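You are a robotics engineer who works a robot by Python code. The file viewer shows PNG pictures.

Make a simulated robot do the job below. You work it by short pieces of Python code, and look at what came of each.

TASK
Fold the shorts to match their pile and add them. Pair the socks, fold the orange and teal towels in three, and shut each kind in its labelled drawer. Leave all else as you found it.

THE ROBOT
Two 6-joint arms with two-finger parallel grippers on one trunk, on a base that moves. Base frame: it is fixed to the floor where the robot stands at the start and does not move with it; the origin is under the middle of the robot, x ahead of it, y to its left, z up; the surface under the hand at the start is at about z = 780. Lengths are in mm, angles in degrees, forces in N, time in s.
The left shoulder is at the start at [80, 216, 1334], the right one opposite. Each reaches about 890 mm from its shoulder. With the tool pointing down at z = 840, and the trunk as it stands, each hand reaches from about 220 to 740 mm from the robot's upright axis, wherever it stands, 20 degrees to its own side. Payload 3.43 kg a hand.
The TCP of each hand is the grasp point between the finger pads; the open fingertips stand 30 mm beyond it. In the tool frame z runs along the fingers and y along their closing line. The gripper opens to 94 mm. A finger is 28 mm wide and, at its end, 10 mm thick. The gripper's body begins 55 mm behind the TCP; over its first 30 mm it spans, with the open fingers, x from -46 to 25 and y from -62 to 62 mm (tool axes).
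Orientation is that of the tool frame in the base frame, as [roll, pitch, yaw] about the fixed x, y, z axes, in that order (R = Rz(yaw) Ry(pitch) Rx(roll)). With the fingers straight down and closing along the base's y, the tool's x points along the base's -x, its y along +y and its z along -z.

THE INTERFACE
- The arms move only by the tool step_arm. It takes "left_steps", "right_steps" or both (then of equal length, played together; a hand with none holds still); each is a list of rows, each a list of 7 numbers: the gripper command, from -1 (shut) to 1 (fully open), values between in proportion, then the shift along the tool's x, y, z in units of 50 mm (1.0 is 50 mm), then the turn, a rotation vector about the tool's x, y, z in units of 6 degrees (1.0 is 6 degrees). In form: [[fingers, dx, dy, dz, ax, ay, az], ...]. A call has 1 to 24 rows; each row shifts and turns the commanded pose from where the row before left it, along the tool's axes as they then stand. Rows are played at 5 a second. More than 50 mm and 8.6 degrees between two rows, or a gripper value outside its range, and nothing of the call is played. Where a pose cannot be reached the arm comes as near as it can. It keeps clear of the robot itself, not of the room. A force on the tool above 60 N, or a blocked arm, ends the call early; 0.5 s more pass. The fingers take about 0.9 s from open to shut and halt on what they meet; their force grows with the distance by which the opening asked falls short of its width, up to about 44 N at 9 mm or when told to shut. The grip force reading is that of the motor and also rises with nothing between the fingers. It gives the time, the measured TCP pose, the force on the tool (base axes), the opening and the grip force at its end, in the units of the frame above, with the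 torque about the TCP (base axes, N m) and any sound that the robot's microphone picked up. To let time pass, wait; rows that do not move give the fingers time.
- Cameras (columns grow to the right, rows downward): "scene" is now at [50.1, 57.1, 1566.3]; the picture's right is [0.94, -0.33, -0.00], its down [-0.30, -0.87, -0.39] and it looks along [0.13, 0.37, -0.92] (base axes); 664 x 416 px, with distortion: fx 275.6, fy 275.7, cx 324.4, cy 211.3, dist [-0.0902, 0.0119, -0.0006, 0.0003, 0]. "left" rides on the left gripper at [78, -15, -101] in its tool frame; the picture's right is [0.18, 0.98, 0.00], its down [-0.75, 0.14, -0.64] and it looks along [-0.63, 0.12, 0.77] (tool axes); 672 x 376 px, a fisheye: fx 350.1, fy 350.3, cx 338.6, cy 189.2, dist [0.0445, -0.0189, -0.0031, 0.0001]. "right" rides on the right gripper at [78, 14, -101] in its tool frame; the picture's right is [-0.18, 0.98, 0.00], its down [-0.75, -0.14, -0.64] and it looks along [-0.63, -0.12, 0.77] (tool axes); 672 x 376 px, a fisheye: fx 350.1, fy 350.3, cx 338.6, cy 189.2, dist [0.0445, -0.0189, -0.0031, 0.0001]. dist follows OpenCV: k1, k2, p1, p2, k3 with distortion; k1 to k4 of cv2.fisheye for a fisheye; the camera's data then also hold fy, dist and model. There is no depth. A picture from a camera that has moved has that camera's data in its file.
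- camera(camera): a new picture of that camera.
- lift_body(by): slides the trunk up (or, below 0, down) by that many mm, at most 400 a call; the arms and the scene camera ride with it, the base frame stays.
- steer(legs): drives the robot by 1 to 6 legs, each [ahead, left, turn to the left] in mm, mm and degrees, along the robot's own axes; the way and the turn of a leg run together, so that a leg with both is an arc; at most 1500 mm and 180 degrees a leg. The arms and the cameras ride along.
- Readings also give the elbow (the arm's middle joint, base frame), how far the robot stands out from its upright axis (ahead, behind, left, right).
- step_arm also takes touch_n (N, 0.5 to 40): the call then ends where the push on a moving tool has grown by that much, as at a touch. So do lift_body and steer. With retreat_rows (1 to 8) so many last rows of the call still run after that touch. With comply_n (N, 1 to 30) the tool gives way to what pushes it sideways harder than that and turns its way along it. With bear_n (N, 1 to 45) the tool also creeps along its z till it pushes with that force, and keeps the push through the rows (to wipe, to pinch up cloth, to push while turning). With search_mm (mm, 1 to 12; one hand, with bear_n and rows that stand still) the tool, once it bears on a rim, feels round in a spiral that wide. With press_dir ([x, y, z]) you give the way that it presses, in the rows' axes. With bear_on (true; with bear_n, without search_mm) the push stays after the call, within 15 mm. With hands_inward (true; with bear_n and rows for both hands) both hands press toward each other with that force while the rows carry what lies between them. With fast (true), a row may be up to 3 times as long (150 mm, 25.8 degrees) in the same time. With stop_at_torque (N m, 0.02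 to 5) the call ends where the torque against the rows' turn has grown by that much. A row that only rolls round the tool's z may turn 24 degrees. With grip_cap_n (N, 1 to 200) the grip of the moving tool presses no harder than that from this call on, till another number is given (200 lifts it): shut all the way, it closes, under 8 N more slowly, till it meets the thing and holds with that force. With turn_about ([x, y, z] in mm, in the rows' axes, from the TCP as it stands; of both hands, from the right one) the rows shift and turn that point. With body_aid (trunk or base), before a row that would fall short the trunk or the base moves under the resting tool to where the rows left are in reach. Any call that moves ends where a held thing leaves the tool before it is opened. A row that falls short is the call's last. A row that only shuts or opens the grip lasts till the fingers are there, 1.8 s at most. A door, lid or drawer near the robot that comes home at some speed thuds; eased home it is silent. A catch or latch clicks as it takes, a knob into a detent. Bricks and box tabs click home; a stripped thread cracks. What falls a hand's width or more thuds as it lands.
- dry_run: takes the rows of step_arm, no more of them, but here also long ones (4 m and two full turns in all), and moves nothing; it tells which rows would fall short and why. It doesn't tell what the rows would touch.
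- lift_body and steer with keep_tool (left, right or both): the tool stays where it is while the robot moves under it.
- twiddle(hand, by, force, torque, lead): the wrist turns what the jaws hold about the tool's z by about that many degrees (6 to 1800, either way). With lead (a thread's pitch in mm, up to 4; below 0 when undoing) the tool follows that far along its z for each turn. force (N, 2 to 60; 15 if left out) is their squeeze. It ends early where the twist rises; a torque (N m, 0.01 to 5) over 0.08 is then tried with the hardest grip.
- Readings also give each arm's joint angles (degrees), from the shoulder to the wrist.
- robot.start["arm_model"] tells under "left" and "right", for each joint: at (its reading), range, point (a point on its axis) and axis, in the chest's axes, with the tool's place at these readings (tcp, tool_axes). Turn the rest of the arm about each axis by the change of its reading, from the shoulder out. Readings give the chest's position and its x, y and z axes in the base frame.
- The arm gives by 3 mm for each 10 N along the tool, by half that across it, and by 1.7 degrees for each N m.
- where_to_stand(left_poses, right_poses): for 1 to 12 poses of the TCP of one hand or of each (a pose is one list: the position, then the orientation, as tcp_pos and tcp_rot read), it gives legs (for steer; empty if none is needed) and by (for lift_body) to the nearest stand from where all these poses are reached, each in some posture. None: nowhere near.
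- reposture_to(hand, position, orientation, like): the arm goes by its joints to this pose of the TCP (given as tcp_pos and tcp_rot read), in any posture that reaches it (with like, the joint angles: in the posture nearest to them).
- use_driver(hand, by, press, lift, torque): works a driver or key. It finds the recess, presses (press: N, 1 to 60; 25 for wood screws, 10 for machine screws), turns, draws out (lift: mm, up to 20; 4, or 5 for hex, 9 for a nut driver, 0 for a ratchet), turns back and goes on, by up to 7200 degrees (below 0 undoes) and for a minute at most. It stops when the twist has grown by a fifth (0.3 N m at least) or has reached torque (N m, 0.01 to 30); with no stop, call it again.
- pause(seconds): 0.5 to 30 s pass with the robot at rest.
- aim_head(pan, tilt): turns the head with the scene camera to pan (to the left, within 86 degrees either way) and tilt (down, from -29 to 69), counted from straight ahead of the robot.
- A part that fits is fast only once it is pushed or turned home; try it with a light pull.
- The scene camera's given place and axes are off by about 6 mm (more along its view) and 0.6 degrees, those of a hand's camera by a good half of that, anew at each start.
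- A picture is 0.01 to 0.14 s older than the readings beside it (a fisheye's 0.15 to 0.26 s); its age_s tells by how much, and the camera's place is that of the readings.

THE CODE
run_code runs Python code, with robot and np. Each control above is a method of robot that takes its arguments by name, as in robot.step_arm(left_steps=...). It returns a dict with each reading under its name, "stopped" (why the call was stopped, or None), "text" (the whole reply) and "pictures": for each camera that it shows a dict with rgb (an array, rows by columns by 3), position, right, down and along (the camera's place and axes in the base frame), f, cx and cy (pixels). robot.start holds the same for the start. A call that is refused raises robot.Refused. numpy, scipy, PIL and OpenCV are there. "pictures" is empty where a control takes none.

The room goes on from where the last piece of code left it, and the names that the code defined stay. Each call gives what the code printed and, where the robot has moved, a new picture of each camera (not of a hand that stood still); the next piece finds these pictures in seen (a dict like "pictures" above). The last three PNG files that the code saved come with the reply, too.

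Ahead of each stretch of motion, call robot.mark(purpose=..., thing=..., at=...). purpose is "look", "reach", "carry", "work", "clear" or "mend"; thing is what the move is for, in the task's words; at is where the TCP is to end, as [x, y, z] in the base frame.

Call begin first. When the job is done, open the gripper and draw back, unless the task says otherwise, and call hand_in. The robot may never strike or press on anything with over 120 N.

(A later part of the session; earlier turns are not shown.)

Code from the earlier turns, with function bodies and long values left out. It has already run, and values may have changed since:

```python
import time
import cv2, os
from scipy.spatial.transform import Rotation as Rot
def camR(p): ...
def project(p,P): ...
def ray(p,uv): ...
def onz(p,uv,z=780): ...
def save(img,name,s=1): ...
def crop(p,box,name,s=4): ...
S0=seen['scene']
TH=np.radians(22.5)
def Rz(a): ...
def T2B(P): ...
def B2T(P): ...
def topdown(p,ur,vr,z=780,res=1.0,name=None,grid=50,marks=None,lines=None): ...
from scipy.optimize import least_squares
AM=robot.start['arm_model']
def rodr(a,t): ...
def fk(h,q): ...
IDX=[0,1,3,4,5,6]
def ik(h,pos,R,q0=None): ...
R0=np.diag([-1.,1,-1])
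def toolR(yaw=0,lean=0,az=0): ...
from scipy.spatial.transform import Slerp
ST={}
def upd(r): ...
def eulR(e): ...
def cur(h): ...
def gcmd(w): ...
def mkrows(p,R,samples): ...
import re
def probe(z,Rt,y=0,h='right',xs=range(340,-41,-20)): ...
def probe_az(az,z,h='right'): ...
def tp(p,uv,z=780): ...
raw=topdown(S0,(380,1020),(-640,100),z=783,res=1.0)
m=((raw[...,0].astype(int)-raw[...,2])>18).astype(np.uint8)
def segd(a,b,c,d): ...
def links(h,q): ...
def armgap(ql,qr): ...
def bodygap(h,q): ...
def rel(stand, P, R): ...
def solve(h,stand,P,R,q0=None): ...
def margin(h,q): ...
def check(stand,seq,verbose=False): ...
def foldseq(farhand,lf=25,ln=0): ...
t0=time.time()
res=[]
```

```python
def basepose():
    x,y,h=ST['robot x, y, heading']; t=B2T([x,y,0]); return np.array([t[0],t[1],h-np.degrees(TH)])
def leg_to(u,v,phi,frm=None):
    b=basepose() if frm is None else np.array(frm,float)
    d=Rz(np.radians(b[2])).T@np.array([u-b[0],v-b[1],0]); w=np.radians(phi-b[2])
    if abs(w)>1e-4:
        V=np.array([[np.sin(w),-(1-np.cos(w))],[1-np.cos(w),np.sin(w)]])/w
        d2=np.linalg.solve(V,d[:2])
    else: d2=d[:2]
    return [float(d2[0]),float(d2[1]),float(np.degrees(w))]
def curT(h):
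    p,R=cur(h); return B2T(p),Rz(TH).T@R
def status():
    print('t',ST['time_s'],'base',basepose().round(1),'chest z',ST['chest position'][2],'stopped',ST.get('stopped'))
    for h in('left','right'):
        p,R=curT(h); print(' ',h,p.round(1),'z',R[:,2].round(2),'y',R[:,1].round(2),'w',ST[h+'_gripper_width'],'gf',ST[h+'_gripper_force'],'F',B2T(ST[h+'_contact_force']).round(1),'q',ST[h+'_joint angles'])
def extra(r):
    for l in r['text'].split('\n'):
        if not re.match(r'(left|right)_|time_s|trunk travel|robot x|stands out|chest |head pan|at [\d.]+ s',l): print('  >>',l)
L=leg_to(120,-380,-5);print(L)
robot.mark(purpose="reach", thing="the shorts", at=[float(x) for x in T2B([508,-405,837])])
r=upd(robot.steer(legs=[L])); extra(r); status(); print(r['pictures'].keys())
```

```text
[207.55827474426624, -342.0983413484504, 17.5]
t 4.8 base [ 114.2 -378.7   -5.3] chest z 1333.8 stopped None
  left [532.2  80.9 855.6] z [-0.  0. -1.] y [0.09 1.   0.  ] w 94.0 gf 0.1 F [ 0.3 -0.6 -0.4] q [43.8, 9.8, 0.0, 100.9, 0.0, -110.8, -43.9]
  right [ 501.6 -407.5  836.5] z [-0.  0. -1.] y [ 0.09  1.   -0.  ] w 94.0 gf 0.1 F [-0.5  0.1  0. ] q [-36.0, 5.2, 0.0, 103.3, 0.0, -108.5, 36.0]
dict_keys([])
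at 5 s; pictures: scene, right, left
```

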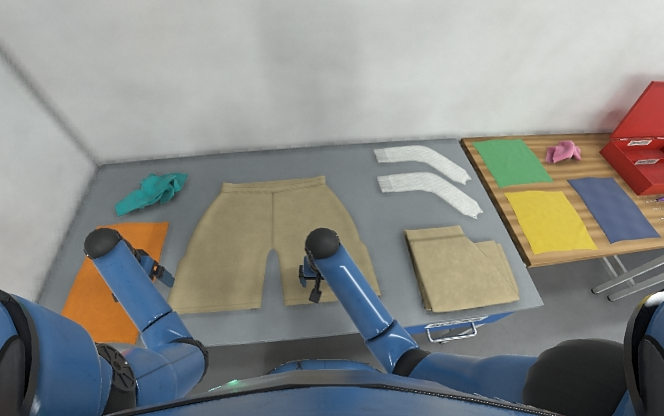

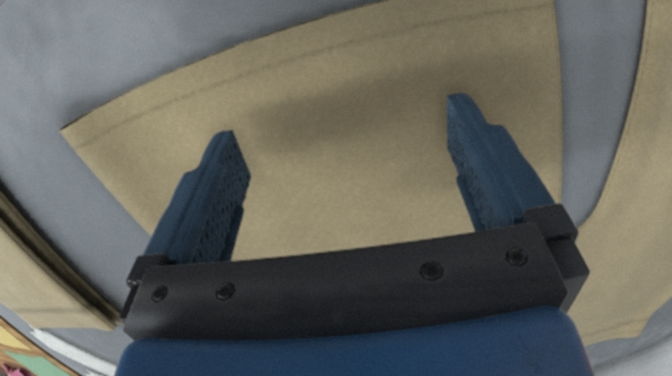

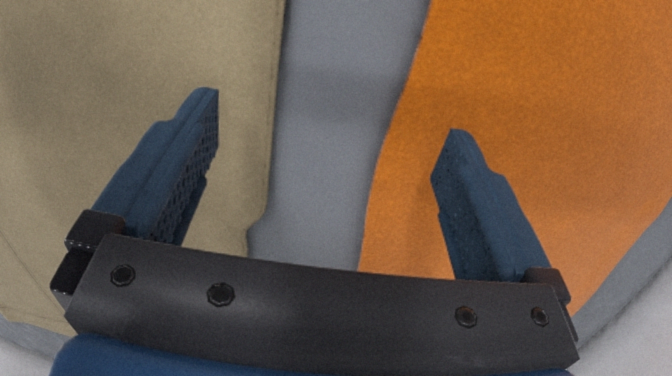

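```python
S1=seen['scene'];R1=seen['right'];L1=seen['left']
crop(S1,(390,210,540,350),'pile.png',8)
crop(R1,(0,150,170,376),'pileside.png',5)
topdown(S1,(250,1200),(-1200,600),res=1.1,name='top.png')
def tri(ps,uvs):
    A=np.zeros((3,3));b=np.zeros(3)
    for p,uv in zip(ps,uvs):
        d=ray(p,[uv])[0];M=np.eye(3)-np.outer(d,d);A+=M;b+=M@np.asarray(p['position'])
    X=np.linalg.solve(A,b)
    return B2T(X),[np.round(project(p,X)[0]-uv,1) for p,uv in zip(ps,uvs)]
```

```text
at 5 s; pictures: pile.png, pileside.png, top.png
```

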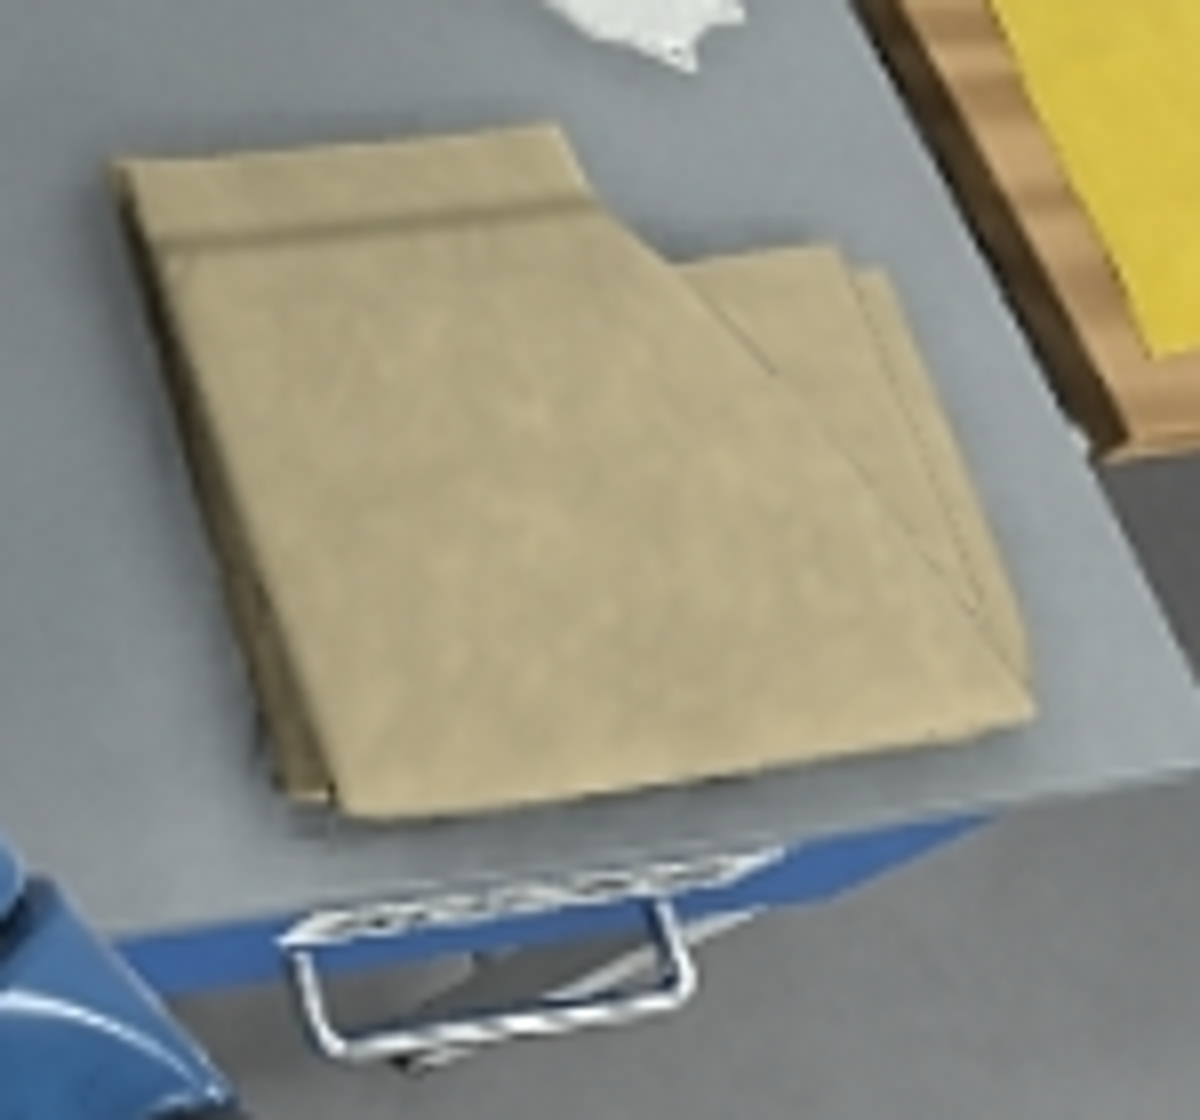

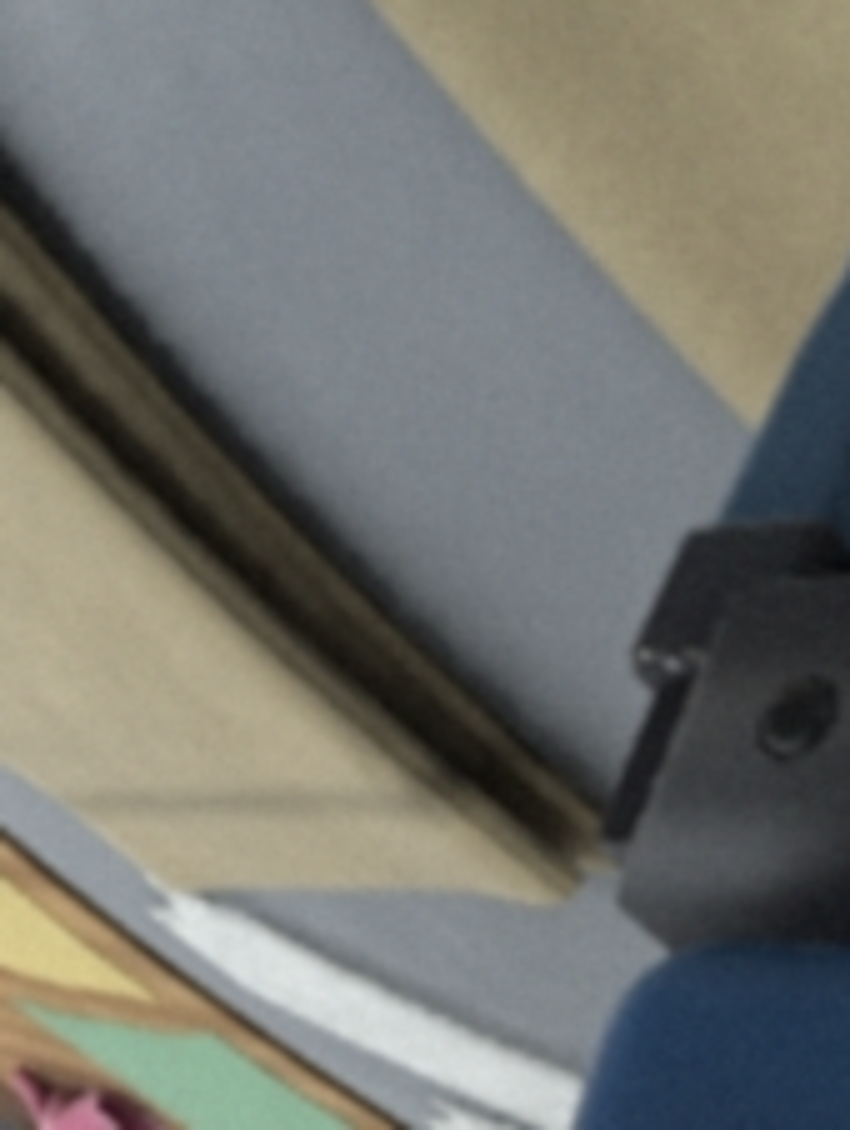

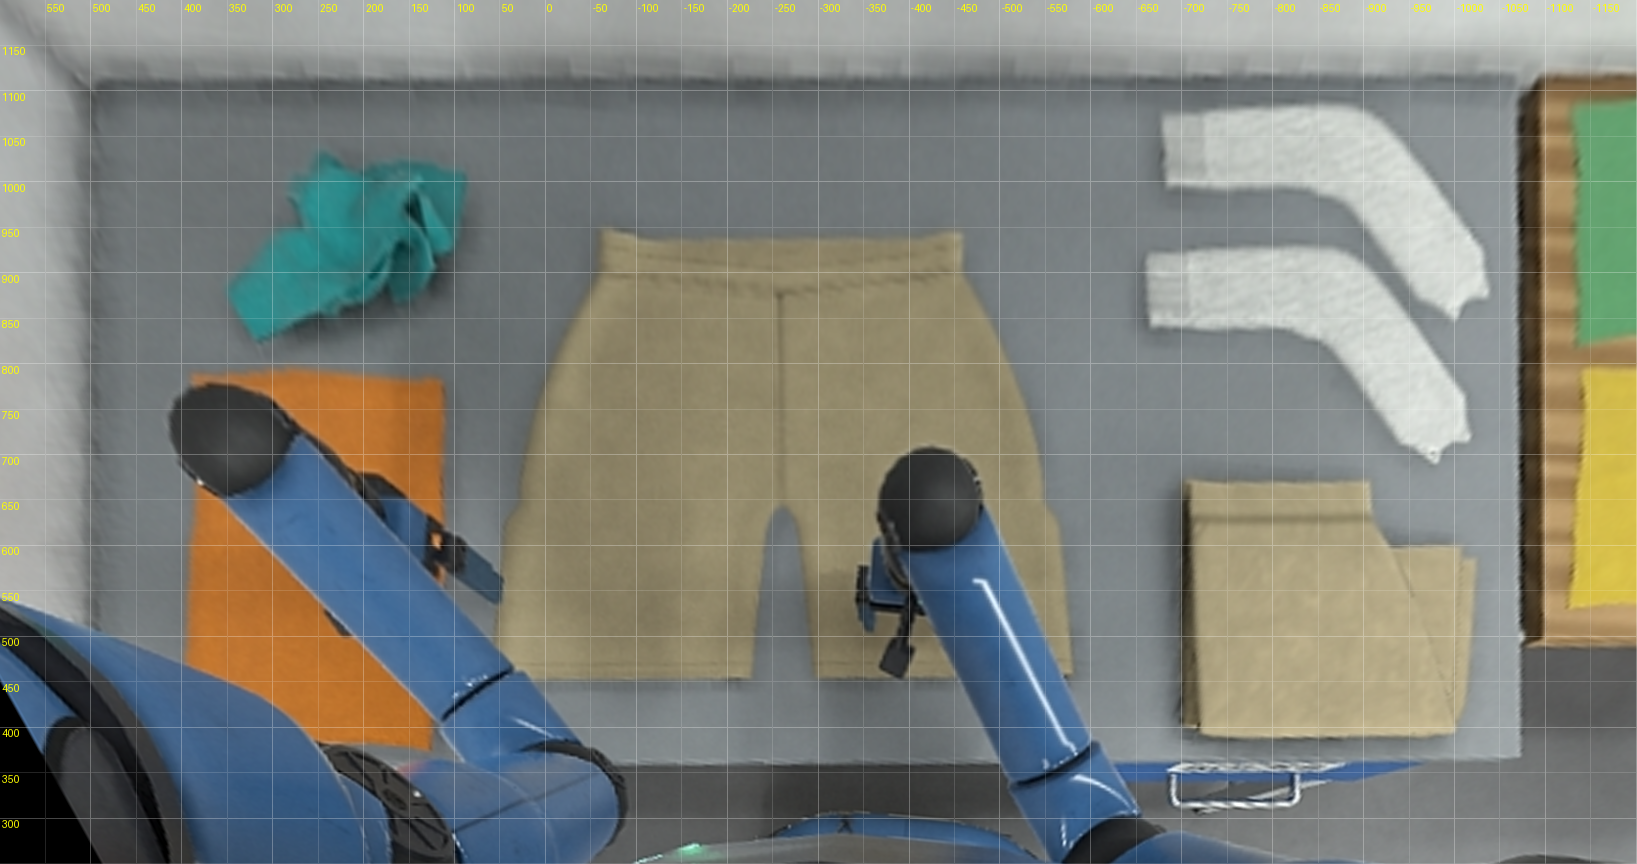

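```python
def shifted(p,du,dv,dth=0,c=(700,-400)):
    q=dict(p);M=Rz(np.radians(dth));c=T2B([c[0],c[1],0])
    q['position']=M@(np.asarray(p['position'])-c)+c+T2B([du,dv,0])
    for k in('right','down','along'): q[k]=M@np.asarray(p[k])
    return q
def register(pref,p,boxes,x0=(0,0,0),c=(700,-400),z=780):
    pts=[]
    for (u0,u1,v0,v1) in boxes:
        U,V=np.meshgrid(np.arange(u0,u1,3.),np.arange(v0,v1,3.)); pts.append(np.c_[U.ravel(),V.ravel(),np.full(U.size,z)])
    from scipy.ndimage import map_coordinates,gaussian_filter
    def samp(p,g,P):
        uv=project(p,T2B(P)); s=np.stack([map_coordinates(g[...,k],[uv[:,1],uv[:,0]],order=1,mode='nearest') for k in range(3)],1); s=s-s.mean(0); return s/s.std()
    x=np.array(x0,float)
    for sg in (3,1):
        g0=gaussian_filter(pref['rgb'].astype(float),(sg,sg,0));g1=gaussian_filter(p['rgb'].astype(float),(sg,sg,0))
        ref=[samp(pref,g0,P) for P in pts]
        def f(x):
            q=shifted(p,x[0],x[1],x[2]/10,c); return np.concatenate([(samp(q,g1,P)-a).ravel() for P,a in zip(pts,ref)])
        x=least_squares(f,x,diff_step=None,x_scale=1,loss='soft_l1',jac=lambda x:np.stack([(f(x+np.eye(3)[i]*.5)-f(x-np.eye(3)[i]*.5)) for i in range(3)],1),max_nfev=25).x
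    return x[0],x[1],x[2]/10
x=register(S0,S1,[(800,1100,-1040,-640),(800,980,-500,0),(700,810,80,200),(430,480,-330,-280)]);print(x)
S1c=shifted(S1,*x)
for n,a,b in [('waistR',(461.5,151.3),(458.9,224.8)),('foldR',(523.5,190.7),(518.9,298.5)),('foldL',(470.5,213.3),(432.6,311.4)),('waistL',(424,163.8),(405.8,229.5)),
 ('hL',(468.5,245.8),(431.4,341)),('hR',(496.8,232),(475.5,333.3)),('rootL',(461.4,237.6),(427,328.9)),('rootR',(491,224.5),(471.8,322.6)),('tableFR',(539,193),(543.5,305))]:
    X,e=tri([S0,S1c],[np.array(a),np.array(b)]);print(n,X.round(),e)
topdown(R1,(420,760),(-800,-200),z=782,res=0.7,name='rtop.png')
topdown(L1,(420,760),(-200,300),z=782,res=0.7,name='ltop.png')
```

```text
(np.float64(2.2290936183311527), np.float64(-6.916616240302365), np.float64(0.14098307313381747))
waistR [ 663. -900.  800.] [array([-0.1, -0.1]), array([0.1, 0.1])]
foldR [ 396. -993.  799.] [array([0.1, 0.1]), array([-0.1, -0.1])]
foldL [ 392. -717.  805.] [array([0.2, 0.2]), array([-0.2, -0.3])]
waistL [ 671. -716.  787.] [array([-0., -0.]), array([0., 0.])]
hL [ 336. -757.  632.] [array([0., 0.]), array([ 0., -0.])]
hR [ 340. -915.  628.] [array([-0.1, -0.1]), array([0.1, 0.1])]
rootL [ 376. -751.  636.] [array([0.3, 0.2]), array([-0.2, -0.4])]
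rootR [ 376. -910.  636.] [array([0.2, 0.1]), array([-0.1, -0.2])]
tableFR [  374. -1092.   763.] [array([0.3, 0.1]), array([-0.3, -0.3])]
at 5 s; pictures: rtop.png, ltop.png
```

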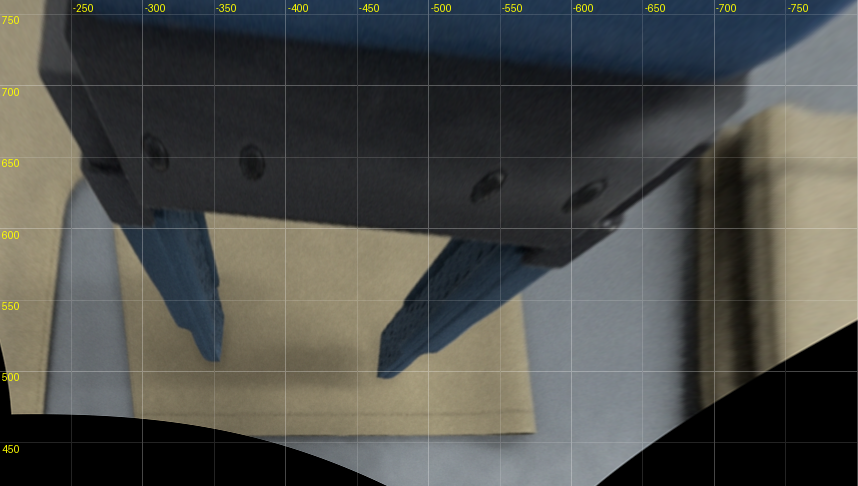

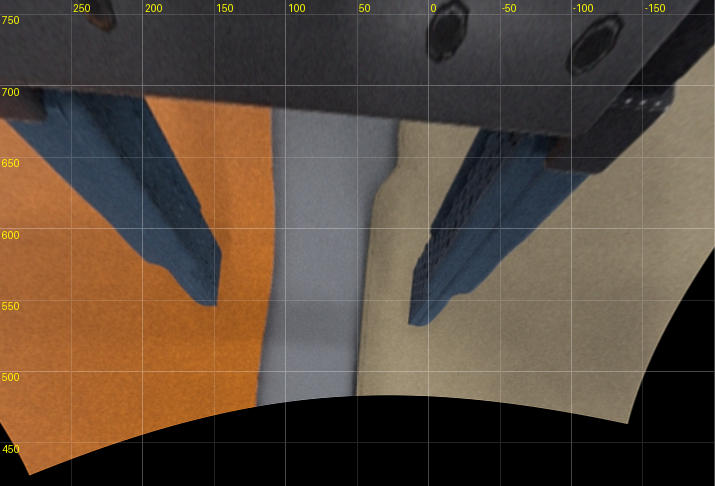

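```python
VC=-259
def seqs(D,lf=25,ln=0,lb=0):
    A=[((np.array([490,VC+272,812]),toolR(0,ln,0)),(np.array([905,VC+160,812]),toolR(0,lf,0))),
       ((np.array([490,VC+D/2,985]),toolR(0,ln+15,0)),(np.array([905,VC+D/2,900]),toolR(0,lf,0)))]
    B=[((np.array([490,VC-D/2,985]),toolR(0,ln+15,0)),(np.array([905,VC-D/2,900]),toolR(0,lf,0))),
       ((np.array([490,VC-200,910]),toolR(0,ln+10,0)),(np.array([905,VC-135,865]),toolR(0,lf,0))),
       ((np.array([490,VC-285,822]),toolR(0,ln,0)),(np.array([905,VC-175,822]),toolR(0,lf,0)))]
    return A,B
res=[]
for D in (200,250):
 for phi in (15,25,35):
  for vb in (-300,-350,-400):
   for cz in (1334,1380):
    for lf in (30,):
     A,B=seqs(D,lf)
     a=check((170,vb,phi,cz),A);b=check((170,vb-D,phi,cz),B)
     w={k:(max if k=='err' else min)(a[k],b[k]) for k in a}; res.append((D,phi,vb,cz,lf,w))
for x in sorted(res,key=lambda x:x[5]['err']+max(0,30-x[5]['gap'])+max(0,20-x[5]['body'])+max(0,5-x[5]['mg']))[:14]: print(x)
```

```text
(250, 35, -400, 1380, 30, {'err': 41.0, 'mg': -1.5, 'gap': 51.5, 'body': 15.5, 'elb': 1018.0})
(250, 25, -350, 1380, 30, {'err': 45.6, 'mg': -1.5, 'gap': 72.4, 'body': 16.5, 'elb': 1016.1})
(250, 25, -400, 1334, 30, {'err': 49.9, 'mg': -1.5, 'gap': 62.8, 'body': 29.3, 'elb': 970.4})
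(250, 35, -400, 1334, 30, {'err': 20.4, 'mg': -1.5, 'gap': 4.5, 'body': 15.5, 'elb': 974.2})
(250, 15, -350, 1334, 30, {'err': 54.9, 'mg': -1.5, 'gap': 51.6, 'body': 29.2, 'elb': 970.1})
(250, 15, -300, 1380, 30, {'err': 52.1, 'mg': -1.5, 'gap': 63.2, 'body': 16.7, 'elb': 1016.0})
(250, 25, -350, 1334, 30, {'err': 24.8, 'mg': -1.5, 'gap': -4.6, 'body': 16.2, 'elb': 970.4})
(250, 35, -350, 1380, 30, {'err': 16.8, 'mg': -1.5, 'gap': -0.6, 'body': 0.4, 'elb': 1018.9})
(250, 15, -300, 1334, 30, {'err': 31.2, 'mg': -1.5, 'gap': -4.4, 'body': 16.9, 'elb': 970.0})
(250, 25, -400, 1380, 30, {'err': 70.4, 'mg': -1.5, 'gap': 79.3, 'body': 29.5, 'elb': 1016.0})
(250, 25, -300, 1380, 30, {'err': 22.6, 'mg': -1.5, 'gap': -1.0, 'body': 1.8, 'elb': 1016.5})
(200, 25, -400, 1380, 30, {'err': 70.4, 'mg': -1.5, 'gap': 72.4, 'body': 16.5, 'elb': 1016.1})
(250, 15, -350, 1380, 30, {'err': 75.6, 'mg': -1.5, 'gap': 67.6, 'body': 29.0, 'elb': 1016.0})
(200, 15, -350, 1380, 30, {'err': 75.6, 'mg': -1.5, 'gap': 63.2, 'body': 16.7, 'elb': 1016.0})
at 5 s; pictures: none, as the robot has not moved
```

```python
def axes0(h):
    m=AM[h];R=np.eye(3);out=[]
    for i in range(7):
        out.append(R@np.array(m['axis'][i])); R=R@rodr(m['axis'][i],np.radians(-m['at'][i]))
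    return np.round(out)
AX={h:axes0(h) for h in AM};print(AX)
L1_=np.hypot(37,362.3);L2_=np.hypot(37,317.7);A1=np.arctan2(37,362.3);A2=np.arctan2(37,317.7);LT=205.0
def Ry_(a): c,s=np.cos(a),np.sin(a); return np.array([[c,0,s],[0,1,0],[-s,0,c]])
def aik(h,p,R):
    # returns q, elbow, wrist, overreach
    s=1 if h=='left' else -1; S=np.array([79.8,s*215.6,0]); W=p-R[:,2]*LT; d=W-S
    az=np.arctan2(d[1],d[0]); r=np.hypot(d[0],d[1]); D=np.hypot(r,d[2]); over=D-(L1_+L2_)
    D2=min(D,L1_+L2_-1e-6)
    g=np.arccos(np.clip((D2**2-L1_**2-L2_**2)/(2*L1_*L2_),-1,1)); b=np.arccos(np.clip((D2**2+L1_**2-L2_**2)/(2*D2*L1_),-1,1))
    e1=np.arctan2(r,-d[2])-b; q2=e1-A1; q4=g+A1+A2
    E=S+L1_*np.array([np.sin(e1)*np.cos(az),np.sin(e1)*np.sin(az),-np.cos(e1)])
    M=(Rz(az)@Ry_(-(q2+q4))).T@R@R0.T   # = Rz(a)Ry(-q6)Rz(c)
    q6=-np.arccos(np.clip(M[2,2],-1,1)); a=np.arctan2(M[1,2],M[0,2]); c=np.arctan2(M[2,1],-M[2,0])
    q=np.degrees([az*AX[h][0][2],q2,0,q4,a*AX[h][4][2],q6,c*AX[h][6][2]])
    return q,E,W,over
for h in AM:
    p,R=cur(h);M=np.array(ST['chest axes']); print(aik(h,M@(p-ST['chest position']),M@R)[0].round(1),ST[h+'_joint angles'])
    qq=np.array([20,30,0,70,25,-80,40.]);p,R,_=fk(h,qq);print(aik(h,p,R)[0].round(1))
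TT=np.linspace(0,1,9)[:,None]
def arm(h,stand,P,R):
    p,Rr=rel(stand,P,R); q,E,W,over=aik(h,p,Rr); s=1 if h=='left' else -1; S=np.array([79.8,s*215.6,0])
    rg=np.array(AM[h]['range']); mg=np.minimum(q-rg[:,0],rg[:,1]-q)[IDX].min()
    G=p-Rr[:,2]*55; cam=p+Rr@np.array([78,-15*s,-101])
    pts=np.vstack([S+(E-S)*TT,E+(W-E)*TT,W+(G-W)*TT[::2],[p+Rr[:,2]*15],[cam]]); rad=np.r_[[55]*9,[45]*9,[45,45,50,55,55],30,28]
    body=np.min(np.hypot(pts[7:,0],pts[7:,1])-135-rad[7:])
    return dict(q=q,over=over,mg=mg,body=body,elb=E[2]+stand[3],pts=pts,rad=rad)
def gap(a,b): return np.min(np.linalg.norm(a['pts'][:,None]-b['pts'][None],axis=2)-a['rad'][:,None]-b['rad'][None])
def score1(a): return min((-a['over']-3)*2,a['mg']*4,a['body'],a['elb']-880)
def best_pair(stand,Pl,Ol,Pr,Or):
    A=sorted([(score1(a),o,a) for o in Ol for a in [arm('left',stand,Pl,toolR(*o))]],key=lambda x:-x[0])[:5]
    B=sorted([(score1(a),o,a) for o in Or for a in [arm('right',stand,Pr,toolR(*o))]],key=lambda x:-x[0])[:5]
    return max([(round(min(a[0],b[0],gap(a[2],b[2]))),a[1],b[1]) for a in A for b in B],key=lambda x:x[0])
gF=[(y,l,y) for y in (0,20,35) for l in (20,30,40)]; gN=[(0,l,0) for l in (0,15,30)]
rF=[(20,l,a) for l in (20,35,45) for a in (10,35,60)]; rN=[(0,0,0)]+[(0,l,a) for l in (15,30) for a in (0,-45,-90)]
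t0=time.time();out=[]
for phi in (15,25,35,45):
  for cz in (1260,1300,1340,1380):
    sa={vb:best_pair((175,vb,phi,cz),[495,VC+272,812],gN,[900,VC+160,812],gF) for vb in range(-250,-501,-25)}
    sb={vb:best_pair((175,vb,phi,cz),[495,VC-285,822],rN,[900,VC-175,822],rF) for vb in range(-525,-776,-25)}
    print(phi,cz,'A',[(k,v[0]) for k,v in sa.items() if v[0]>10],'B',[(k,v[0]) for k,v in sb.items() if v[0]>10])
print(time.time()-t0)
```

```text
{'left': array([[-0., -0.,  1.],
       [ 0., -1., -0.],
       [ 0.,  0.,  0.],
       [ 0., -1., -0.],
       [-0., -0.,  1.],
       [ 0., -1., -0.],
       [-0., -0.,  1.]]), 'right': array([[ 0.,  0., -1.],
       [-0., -1., -0.],
       [ 0.,  0.,  0.],
       [-0., -1., -0.],
       [ 0.,  0., -1.],
       [-0., -1., -0.],
       [ 0.,  0., -1.]])}
[  43.8    9.8    0.   100.9   -0.  -110.7  -43.8] [43.8, 9.8, 0.0, 100.9, 0.0, -110.8, -43.9]
[ 20.   30.    0.   70.1  25.  -80.   40. ]
[ -36.     5.2    0.   103.3    0.  -108.5   35.9] [-36.0, 5.2, 0.0, 103.3, 0.0, -108.5, 36.0]
[ 20.  30.   0.  70.  25. -80.  40.]
15 1260 A [(-250, 33), (-275, 23), (-300, 18), (-325, 17), (-350, 16)] B [(-525, 19), (-550, 17), (-575, 19), (-600, 20), (-625, 22), (-650, 23), (-675, 26), (-700, 25)]
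15 1300 A [(-250, 36), (-275, 28), (-300, 24)] B [(-525, 34), (-550, 38), (-575, 40), (-600, 41), (-625, 44), (-650, 39), (-675, 14)]
15 1340 A [(-250, 34), (-275, 13)] B [(-525, 35), (-550, 39), (-575, 41), (-600, 41), (-625, 20)]
15 1380 A [] B [(-525, 35), (-550, 30), (-575, 13)]
25 1260 A [(-250, 22), (-275, 21), (-300, 20), (-325, 19), (-350, 17), (-375, 17), (-400, 18)] B [(-525, 18), (-550, 20), (-575, 19), (-600, 18), (-625, 18), (-650, 18), (-675, 19), (-700, 20), (-725, 21), (-750, 22)]
25 1300 A [(-250, 46), (-275, 38), (-300, 38), (-325, 38), (-350, 41), (-375, 26)] B [(-525, 20), (-550, 25), (-575, 29), (-600, 33), (-625, 36), (-650, 42), (-675, 46), (-700, 47), (-725, 30)]
25 1340 A [(-250, 46), (-275, 43), (-300, 45), (-325, 34)] B [(-525, 21), (-550, 26), (-575, 31), (-600, 34), (-625, 36), (-650, 42), (-675, 39), (-700, 15)]
25 1380 A [(-250, 46), (-275, 30)] B [(-525, 21), (-550, 26), (-575, 31), (-600, 34), (-625, 36), (-650, 15)]
35 1260 A [(-250, 17), (-275, 17), (-300, 18), (-325, 19), (-350, 20), (-375, 22), (-400, 24), (-425, 27), (-450, 30), (-475, 15)] B [(-575, 15), (-600, 20), (-625, 24), (-650, 21), (-675, 19), (-700, 19), (-725, 19), (-750, 19), (-775, 19)]
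35 1300 A [(-250, 46), (-275, 42), (-300, 41), (-325, 44), (-350, 48), (-375, 54), (-400, 61), (-425, 38)] B [(-575, 16), (-600, 21), (-625, 26), (-650, 32), (-675, 38), (-700, 42), (-725, 41), (-750, 40), (-775, 41)]
35 1340 A [(-250, 47), (-275, 43), (-300, 47), (-325, 50), (-350, 51), (-375, 50), (-400, 24)] B [(-550, 11), (-575, 17), (-600, 22), (-625, 26), (-650, 33), (-675, 38), (-700, 43), (-725, 42), (-750, 27)]
35 1380 A [(-250, 46), (-275, 43), (-300, 46), (-325, 49), (-350, 27)] B [(-550, 11), (-575, 17), (-600, 22), (-625, 26), (-650, 33), (-675, 38), (-700, 31)]
45 1260 A [(-250, 22), (-275, 23), (-300, 24), (-325, 25), (-350, 27), (-375, 30), (-400, 33), (-425, 37), (-450, 42), (-475, 48), (-500, 52)] B [(-625, 13), (-650, 19), (-675, 18), (-700, 18), (-725, 22), (-750, 25), (-775, 26)]
45 1300 A [(-250, 39), (-275, 39), (-300, 39), (-325, 43), (-350, 49), (-375, 55), (-400, 63), (-425, 73), (-450, 75), (-475, 46), (-500, 15)] B [(-625, 13), (-650, 20), (-675, 28), (-700, 31), (-725, 32), (-750, 34), (-775, 37)]
45 1340 A [(-250, 40), (-275, 39), (-300, 42), (-325, 49), (-350, 57), (-375, 62), (-400, 65), (-425, 59), (-450, 32)] B [(-625, 13), (-650, 20), (-675, 27), (-700, 32), (-725, 35), (-750, 41), (-775, 41)]
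45 1380 A [(-250, 40), (-275, 39), (-300, 42), (-325, 49), (-350, 57), (-375, 61), (-400, 37), (-425, 12)] B [(-625, 13), (-650, 20), (-675, 27), (-700, 32), (-725, 35), (-750, 40), (-775, 15)]
0.7365984916687012
at 5 s; pictures: none, as the robot has not moved
```

```python
def show(stand,Pl,ol,Pr,orr):
    a=arm('left',stand,Pl,toolR(*ol)) if Pl is not None else None;b=arm('right',stand,Pr,toolR(*orr)) if Pr is not None else None
    f=lambda a:'-' if a is None else 'q%s over %d mg %d body %d elb %d'%(a['q'].round().astype(int).tolist(),a['over'],a['mg'],a['body'],a['elb'])
    print('L',f(a),'| R',f(b),'| gap',round(gap(a,b)) if a and b else '')
for cz in (1334,1300):
  A=(175,-315,25,cz);B=(175,-555,25,cz)
  print(best_pair(A,[495,VC+272,812],gN,[900,VC+160,812],gF),best_pair(B,[495,VC-285,822],rN,[900,VC-175,822],rF))
  show(A,[495,VC+272,812],(0,0,0),[900,VC+160,812],(20,30,20))
  show(A,[495,VC+272,812],(0,15,0),[900,VC+160,812],(0,35,0))
  show(A,[495,VC+120,975],(0,35,0),[900,VC+120,890],(10,30,10))
  show(B,[495,VC-120,975],(0,35,0),[900,VC-120,890],(10,30,10))
  show(B,[495,VC-210,900],(0,25,-30),[900,VC-150,855],(10,30,10))
  for o in [(0,0,0),(0,15,0),(0,15,-90),(0,30,-90),(0,30,-45)]:
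    show(B,[495,VC-285,822],o,[900,VC-175,822],(10,35,20))
```

```text
(41, (0, 0, 0), (35, 40, 35)) (27, (0, 30, -90), (20, 35, 35))
L q[-9, 0, 0, 105, 0, -105, -16] over -209 mg 10 body 48 elb 971 | R q[-11, 44, 0, 33, -11, -49, 21] over -11 mg 31 body 168 elb 1097 | gap 213
L q[-6, -8, 0, 112, 5, -90, -19] over -240 mg 25 body 36 elb 970 | R q[-15, 49, 0, 21, -31, -46, 57] over -2 mg 19 body 171 elb 1122 | gap 220
L q[-39, -13, 0, 141, -8, -95, 11] over -386 mg 5 body 38 elb 972 | R q[-10, 36, 0, 62, -13, -71, 26] over -63 mg 44 body 149 elb 1060 | gap 107
L q[-39, -13, 0, 141, -8, -95, 11] over -386 mg 5 body 38 elb 972 | R q[-10, 36, 0, 62, -13, -71, 26] over -63 mg 44 body 149 elb 1060 | gap 107
L q[-46, -8, 0, 126, 4, -93, 22] over -308 mg 20 body 27 elb 970 | R q[-7, 32, 0, 62, -12, -66, 24] over -61 mg 48 body 144 elb 1047 | gap 64
L q[-58, 8, 0, 97, 0, -105, 33] over -177 mg 9 body 0 elb 980 | R q[-3, 26, 0, 64, -6, -56, 20] over -67 mg 59 body 133 elb 1025 | gap -18
L q[-62, 1, 0, 104, -9, -93, 36] over -206 mg 21 body -9 elb 972 | R q[-3, 26, 0, 64, -6, -56, 20] over -67 mg 59 body 133 elb 1025 | gap 5
L q[-51, 4, 0, 101, 14, -98, 29] over -193 mg 17 body 15 elb 974 | R q[-3, 26, 0, 64, -6, -56, 20] over -67 mg 59 body 133 elb 1025 | gap 32
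L q[-44, 0, 0, 101, 28, -91, 22] over -194 mg 24 body 27 elb 971 | R q[-3, 26, 0, 64, -6, -56, 20] over -67 mg 59 body 133 elb 1025 | gap 65
L q[-54, -8, 0, 110, 8, -73, 28] over -232 mg 36 body 12 elb 970 | R q[-3, 26, 0, 64, -6, -56, 20] over -67 mg 59 body 133 elb 1025 | gap 63
(38, (0, 15, 0), (35, 40, 35)) (26, (0, 30, -90), (20, 35, 60))
L q[-9, 1, 0, 110, 0, -111, -16] over -231 mg 4 body 50 elb 938 | R q[-11, 40, 0, 46, -10, -57, 19] over -28 mg 43 body 159 elb 1048 | gap 211
L q[-6, -7, 0, 117, 5, -96, -18] over -265 mg 19 body 37 elb 935 | R q[-15, 43, 0, 40, -26, -57, 50] over -19 mg 37 body 155 elb 1058 | gap 210
L q[-39, -8, 0, 145, -8, -103, 9] over -407 mg 1 body 38 elb 936 | R q[-10, 36, 0, 67, -12, -76, 25] over -76 mg 38 body 150 elb 1028 | gap 103
L q[-39, -8, 0, 145, -8, -103, 9] over -407 mg 1 body 38 elb 936 | R q[-10, 36, 0, 67, -12, -76, 25] over -76 mg 38 body 150 elb 1028 | gap 103
L q[-46, -6, 0, 131, 4, -100, 22] over -329 mg 15 body 27 elb 935 | R q[-7, 32, 0, 68, -11, -72, 23] over -77 mg 42 body 144 elb 1013 | gap 53
L q[-58, 9, 0, 102, 0, -111, 33] over -197 mg 4 body -1 elb 947 | R q[-3, 26, 0, 70, -5, -62, 19] over -85 mg 53 body 132 elb 990 | gap -17
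L q[-62, 2, 0, 109, -9, -99, 35] over -228 mg 15 body -8 elb 939 | R q[-3, 26, 0, 70, -5, -62, 19] over -85 mg 53 body 132 elb 990 | gap -2
L q[-51, 5, 0, 106, 14, -104, 30] over -214 mg 11 body 14 elb 941 | R q[-3, 26, 0, 70, -5, -62, 19] over -85 mg 53 body 132 elb 990 | gap 19
L q[-44, 1, 0, 107, 28, -96, 25] over -216 mg 18 body 26 elb 938 | R q[-3, 26, 0, 70, -5, -62, 19] over -85 mg 53 body 132 elb 990 | gap 46
L q[-54, -7, 0, 116, 8, -79, 29] over -256 mg 31 body 12 elb 935 | R q[-3, 26, 0, 70, -5, -62, 19] over -85 mg 53 body 132 elb 990 | gap 42
at 5 s; pictures: none, as the robot has not moved
```

```python
from scipy.interpolate import PchipInterpolator
def W(p,o,w): return (np.array(p,float), toolR(*o) if isinstance(o,tuple) else o, float(w))
def tipW(p,o,w):
    R=toolR(*o) if isinstance(o,tuple) else o
    return (np.array(p,float)-R[:,2]*30,R,float(w))
GW={'left':94.,'right':94.}
def plan(L=None,R=None,v=44.,wv=7.6,start=None,minrows=1,hold=0):
    hs={h:x for h,x in(('left',L),('right',R)) if x}
    K=max(len(x) for x in hs.values()); P={}
    for h,x in hs.items():
        assert len(x)==K
        p,Rr=curT(h) if start is None else start[h][:2]; P[h]=[(p,Rr,GW[h] if start is None else start[h][2])]+list(x)
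    cost=[max(max(np.linalg.norm(P[h][i+1][0]-P[h][i][0])/v,np.degrees(Rot.from_matrix(P[h][i][1].T@P[h][i+1][1]).magnitude())/wv,abs(P[h][i+1][2]-P[h][i][2])/25,0.3) for h in P) for i in range(K)]
    s=np.r_[0,np.cumsum(cost)]; n=max(minrows,int(np.ceil(s[-1]+(1 if s[-1]>1 else 0))))
    while True:
        st=np.ones(n)
        if n>=3: st[0]=.55;st[-1]=.45
        ss=np.clip(np.cumsum(st)/st.sum()*s[-1],0,s[-1]); out={};ok=True
        for h in P:
            pos=PchipInterpolator(s,np.array([a[0] for a in P[h]]))(ss)
            Rs=Slerp(s,Rot.from_matrix([a[1] for a in P[h]]))(ss).as_matrix(); ws=np.interp(ss,s,[a[2] for a in P[h]])
            sm=list(zip(pos,Rs,ws))+[(pos[-1],Rs[-1],ws[-1])]*hold; rows=mkrows(P[h][0][0],P[h][0][1],sm); A=np.array(rows)
            if np.linalg.norm(A[:,1:4],axis=1).max()>min(.99,v/44*1.12) or np.linalg.norm(A[:,4:],axis=1).max()>1.42: ok=False
            out[h]=(rows,sm)
        if ok: return out
        n+=1
def standnow(): b=basepose(); return (b[0],b[1],b[2],ST['chest position'][2])
def audit(pl,stand=None):
    stand=stand or standnow(); n=len(next(iter(pl.values()))[1]); w=dict(over=-1e9,mg=1e9,body=1e9,elb=1e9,gap=1e9)
    for i in range(n):
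        a={h:arm(h,stand,*(pl[h][1][i][:2] if h in pl else curT(h))) for h in('left','right')}
        for h in pl:
            w['over']=max(w['over'],a[h]['over'])
            for k in('mg','body','elb'): w[k]=min(w[k],a[h][k])
        w['gap']=min(w['gap'],gap(a['left'],a['right']))
    return n,{k:int(x) for k,x in w.items()}
def dry(pl):
    d=robot.dry_run(**{h+'_steps':pl[h][0][:24] for h in pl}); return d['text']
def play(pl,quiet=False,**kw):
    n=len(next(iter(pl.values()))[0]); k=int(np.ceil(n/24)); ch=int(np.ceil(n/k))
    for i in range(0,n,ch):
        r=upd(robot.step_arm(**{h+'_steps':pl[h][0][i:i+ch] for h in pl},**kw)); extra(r)
        for h in pl: GW[h]=float(pl[h][1][min(i+ch,n)-1][2])
        if r['stopped']: print('STOPPED',r['stopped']);break
    if not quiet: status()
    return r
def mark(purpose,thing,at): robot.mark(purpose=purpose,thing=thing,at=[round(float(x),1) for x in T2B(at)])
def dry_at(stand,L,R):
    # try poses as from another stand, by the same poses relative to the robot
    now=standnow(); kw={}
    for h,x in(('left',L),('right',R)):
        if not x: continue
        sm=[]
        for (P,Rr,w) in x:
            p,Q=rel(stand,P,Rr); M=Rz(np.radians(now[2])); sm.append((M@p+np.array([now[0],now[1],now[3]]),M@Q,w))
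        kw[h+'_steps']=mkrows(*curT(h),sm)
    return robot.dry_run(**kw)['text']
B=(175,-565,25,1334)
for o in [(0,0,0),(0,10,-90),(0,20,-90)]:
    print(o,dry_at(B,[W([495,VC-125,975],(0,30,0),0),W([495,VC-220,900],(0,20,-45),0),W([495,VC-290,822],o,0)],[W([891,VC-125,885],(10,30,10),0),W([891,VC-150,860],(10,30,10),0),W([891,VC-175,822],(10,35,20),0)]))
A=(175,-315,25,1334)
print(dry_at(A,[W([495,VC+272,812],(0,0,0),50),W([495,VC+125,975],(0,30,0),0)],[W([891,VC+160,808],(20,30,20),50),W([891,VC+125,885],(10,30,10),0)]))
```

```text
(0, 0, 0) left hand would fall short: row 3 (row 3: the arm would meet the other arm; short by 13.0 mm and 3.0 degrees; the last pose is in reach with the trunk moved by 150.0 mm; with body_aid the robot looks for a place from which the rows are in reach)
(0, 10, -90) every row is in reach
(0, 20, -90) every row is in reach
every row is in reach
at 5 s; pictures: scene
```

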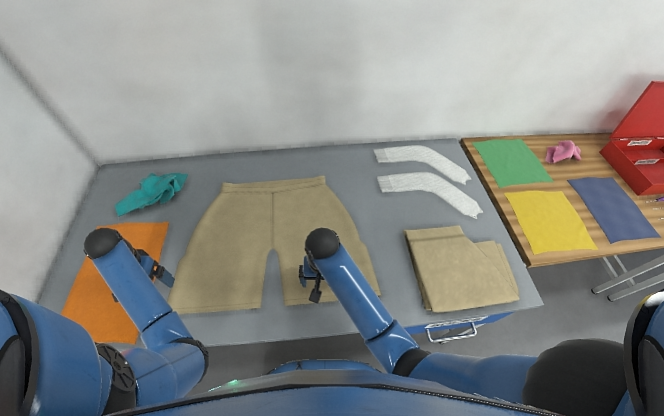

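```python
mark("reach","the shorts",[524,-142,837])
r=upd(robot.steer(legs=[leg_to(172,-315,25)])); extra(r); status()
S2=robot.camera(camera='scene')['pictures']['scene']
topdown(S2,(250,1200),(-800,600),res=1.0,z=782,name='top.png')
```

```text
t 6.8 base [ 169.8 -316.7   25.1] chest z 1333.9 stopped None
  left [298.8 292.9 856.2] z [-0.  0. -1.] y [-0.42  0.91  0.  ] w 94.0 gf 0.1 F [ 0.3  0.2 -0.4] q [43.8, 9.8, 0.0, 100.9, 0.0, -110.8, -43.9]
  right [ 519.9 -143.7  836.9] z [ 0. -0. -1.] y [-0.42  0.91 -0.  ] w 94.0 gf 0.0 F [ 1.2  0.4 -1.2] q [-36.0, 5.2, 0.0, 103.3, 0.0, -108.5, 36.0]
at 7 s; pictures: scene, right, left, top.png
```

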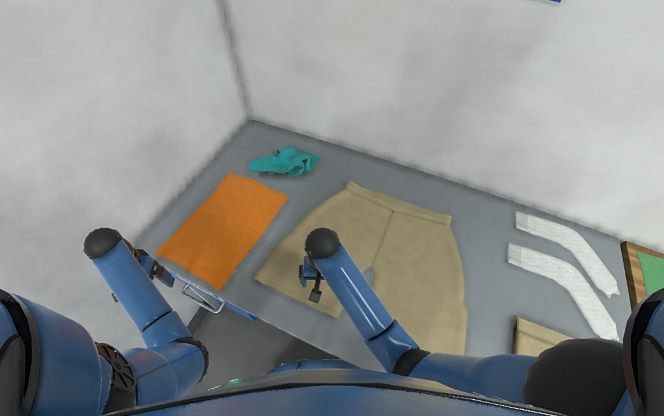

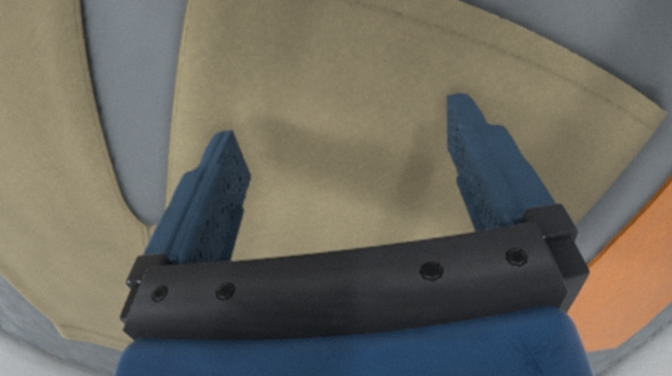

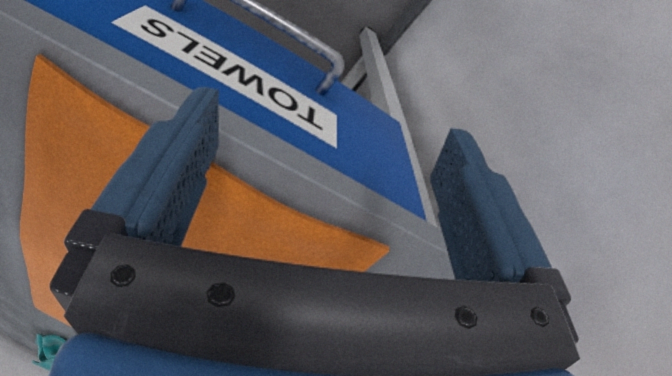

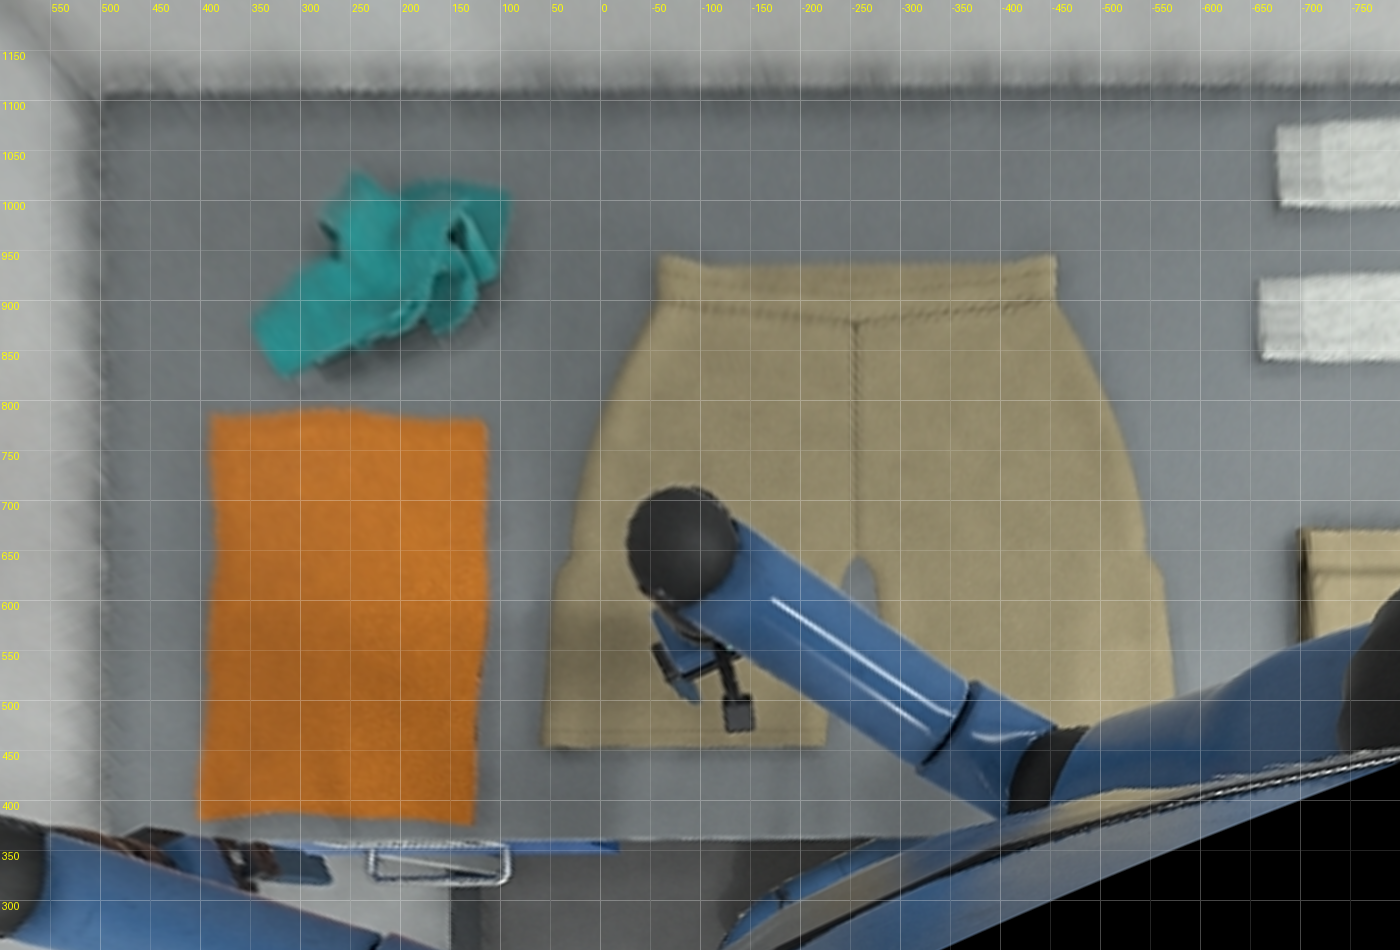

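```python
L2=seen['left'];R2=seen['right']
robot.mark(purpose="look", thing="the sign on the wall", at=[float(x) for x in ST['right_tcp_pos']])
r=upd(robot.aim_head(pan=-25,tilt=15))
Sx=robot.camera(camera='scene')['pictures']['scene']
save(Sx['rgb'],'sign.png',2.4)
```

```text
at 8 s; pictures: scene, sign.png
```

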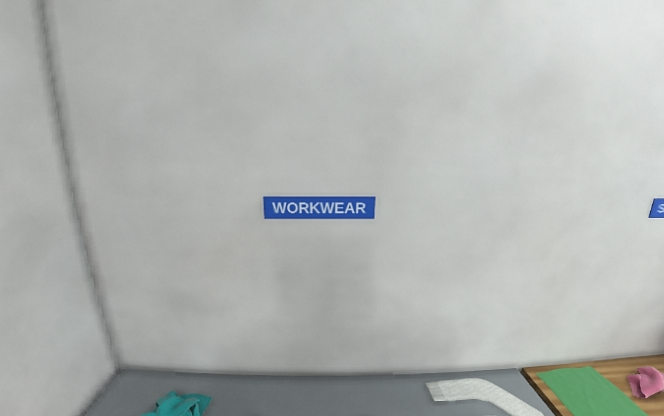

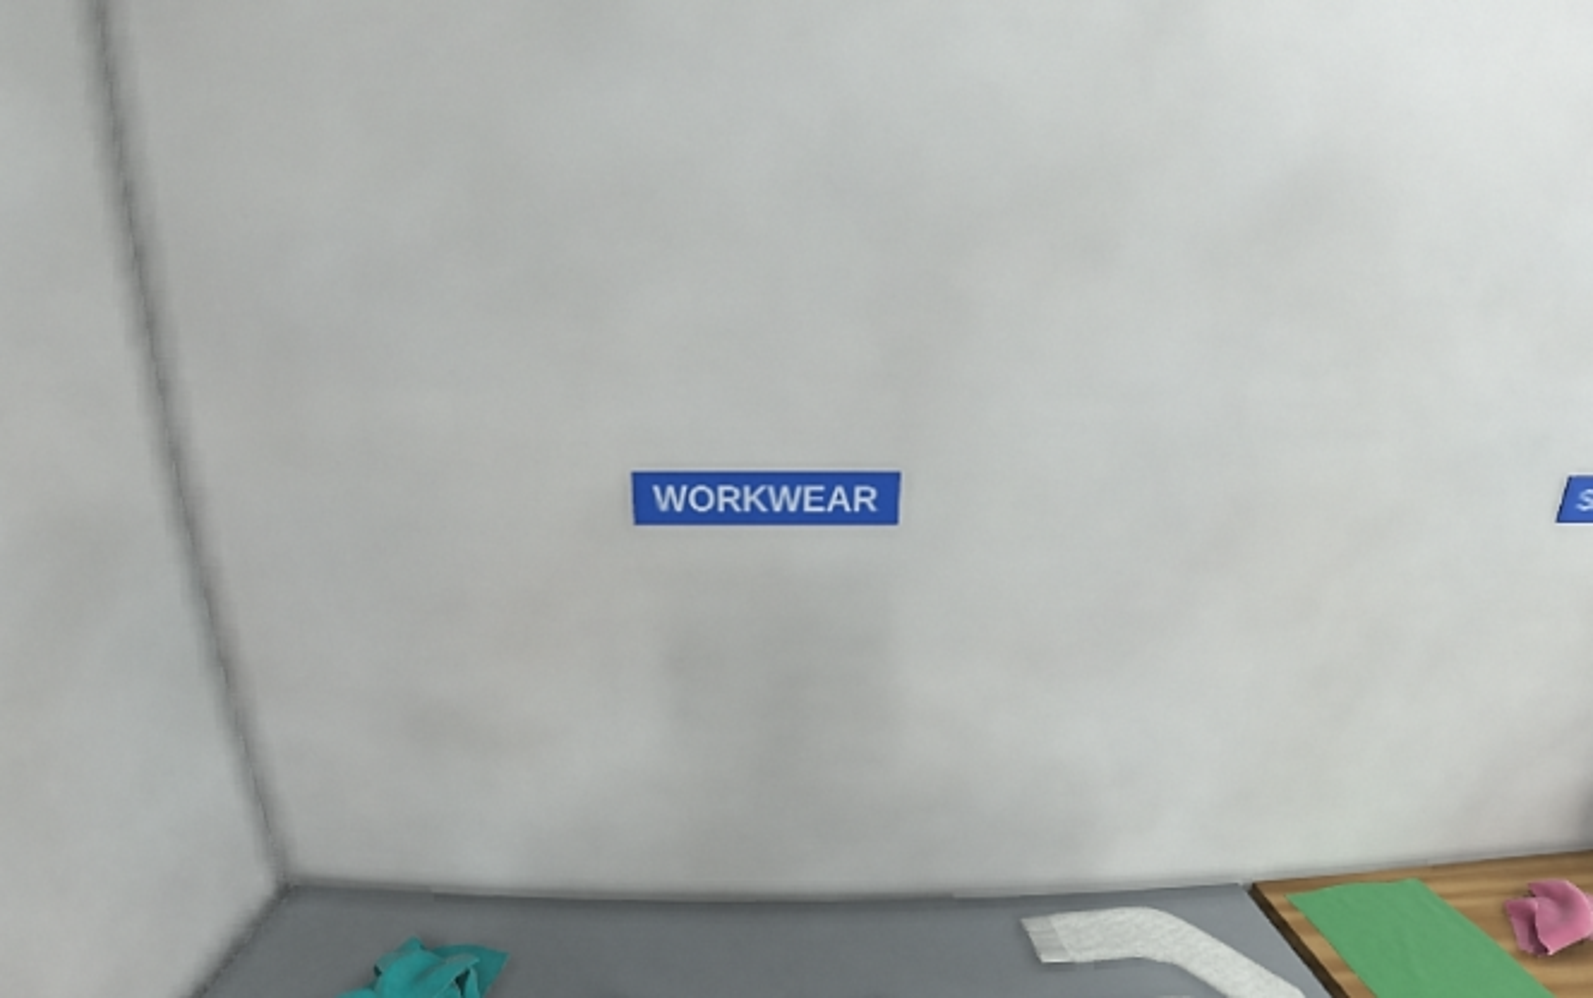

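```python
print(tp(R2,[(667,111)],782).round())
mark("reach","the shorts",[490,16,826])
r=upd(robot.aim_head(pan=0,tilt=55))
pl=plan(L=[tipW([490,16,798],(0,0,0),50)],R=[tipW([907,-97,800],(20,30,20),50)])
print(audit(pl),dry(pl))
play(pl)
def handview(h,z=783,span=130,res=0.35,name=None,p=None):
    p=p or robot.camera(camera=h)['pictures'][h]; P,R=curT(h); c=P+R[:,2]*30; w=ST[h+'_gripper_width']
    ls=[]
    for s in(1,-1):
        q=[c+R[:,1]*s*a+R[:,0]*b for a,b in((w/2,10),(w/2+10,10),(w/2+10,-10),(w/2,-10),(w/2,10))]; ls.append([x[:2] for x in q])
    topdown(p,(c[0]-span*.6,c[0]+span),(c[1]-span,c[1]+span),z=z,res=res,name=name or h+'_top.png',grid=20,lines=ls)
    return p
PL=handview('left');PR=handview('right')
```

```text
[[451.  61. 782.]]
(10, {'over': -21, 'mg': 3, 'body': 34, 'elb': 970, 'gap': 215}) every row is in reach
  >> left joints allow a turn about the tool's z of: [150.0, -180.0]
  >> right joints allow a turn about the tool's z of: [150.0, -190.0]
t 12.6 base [ 169.9 -316.3   25.1] chest z 1333.8 stopped None
  left [490.6  16.1 828.7] z [-0.   -0.01 -1.  ] y [ 0.    1.   -0.01] w 49.1 gf 0.0 F [ 0.7  0.1 -2. ] q [-8.1, 0.5, 0.0, 107.3, 0.3, -108.0, -17.0]
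  right [ 893.1 -102.4  824.9] z [ 0.47  0.17 -0.87] y [-0.34  0.94 -0.  ] w 49.0 gf 0.1 F [-1.  -0.   1.7] q [-11.2, 40.5, 0.0, 41.7, -9.9, -53.8, 19.9]
at 13 s; pictures: scene, right, left, left_top.png, right_top.png
```

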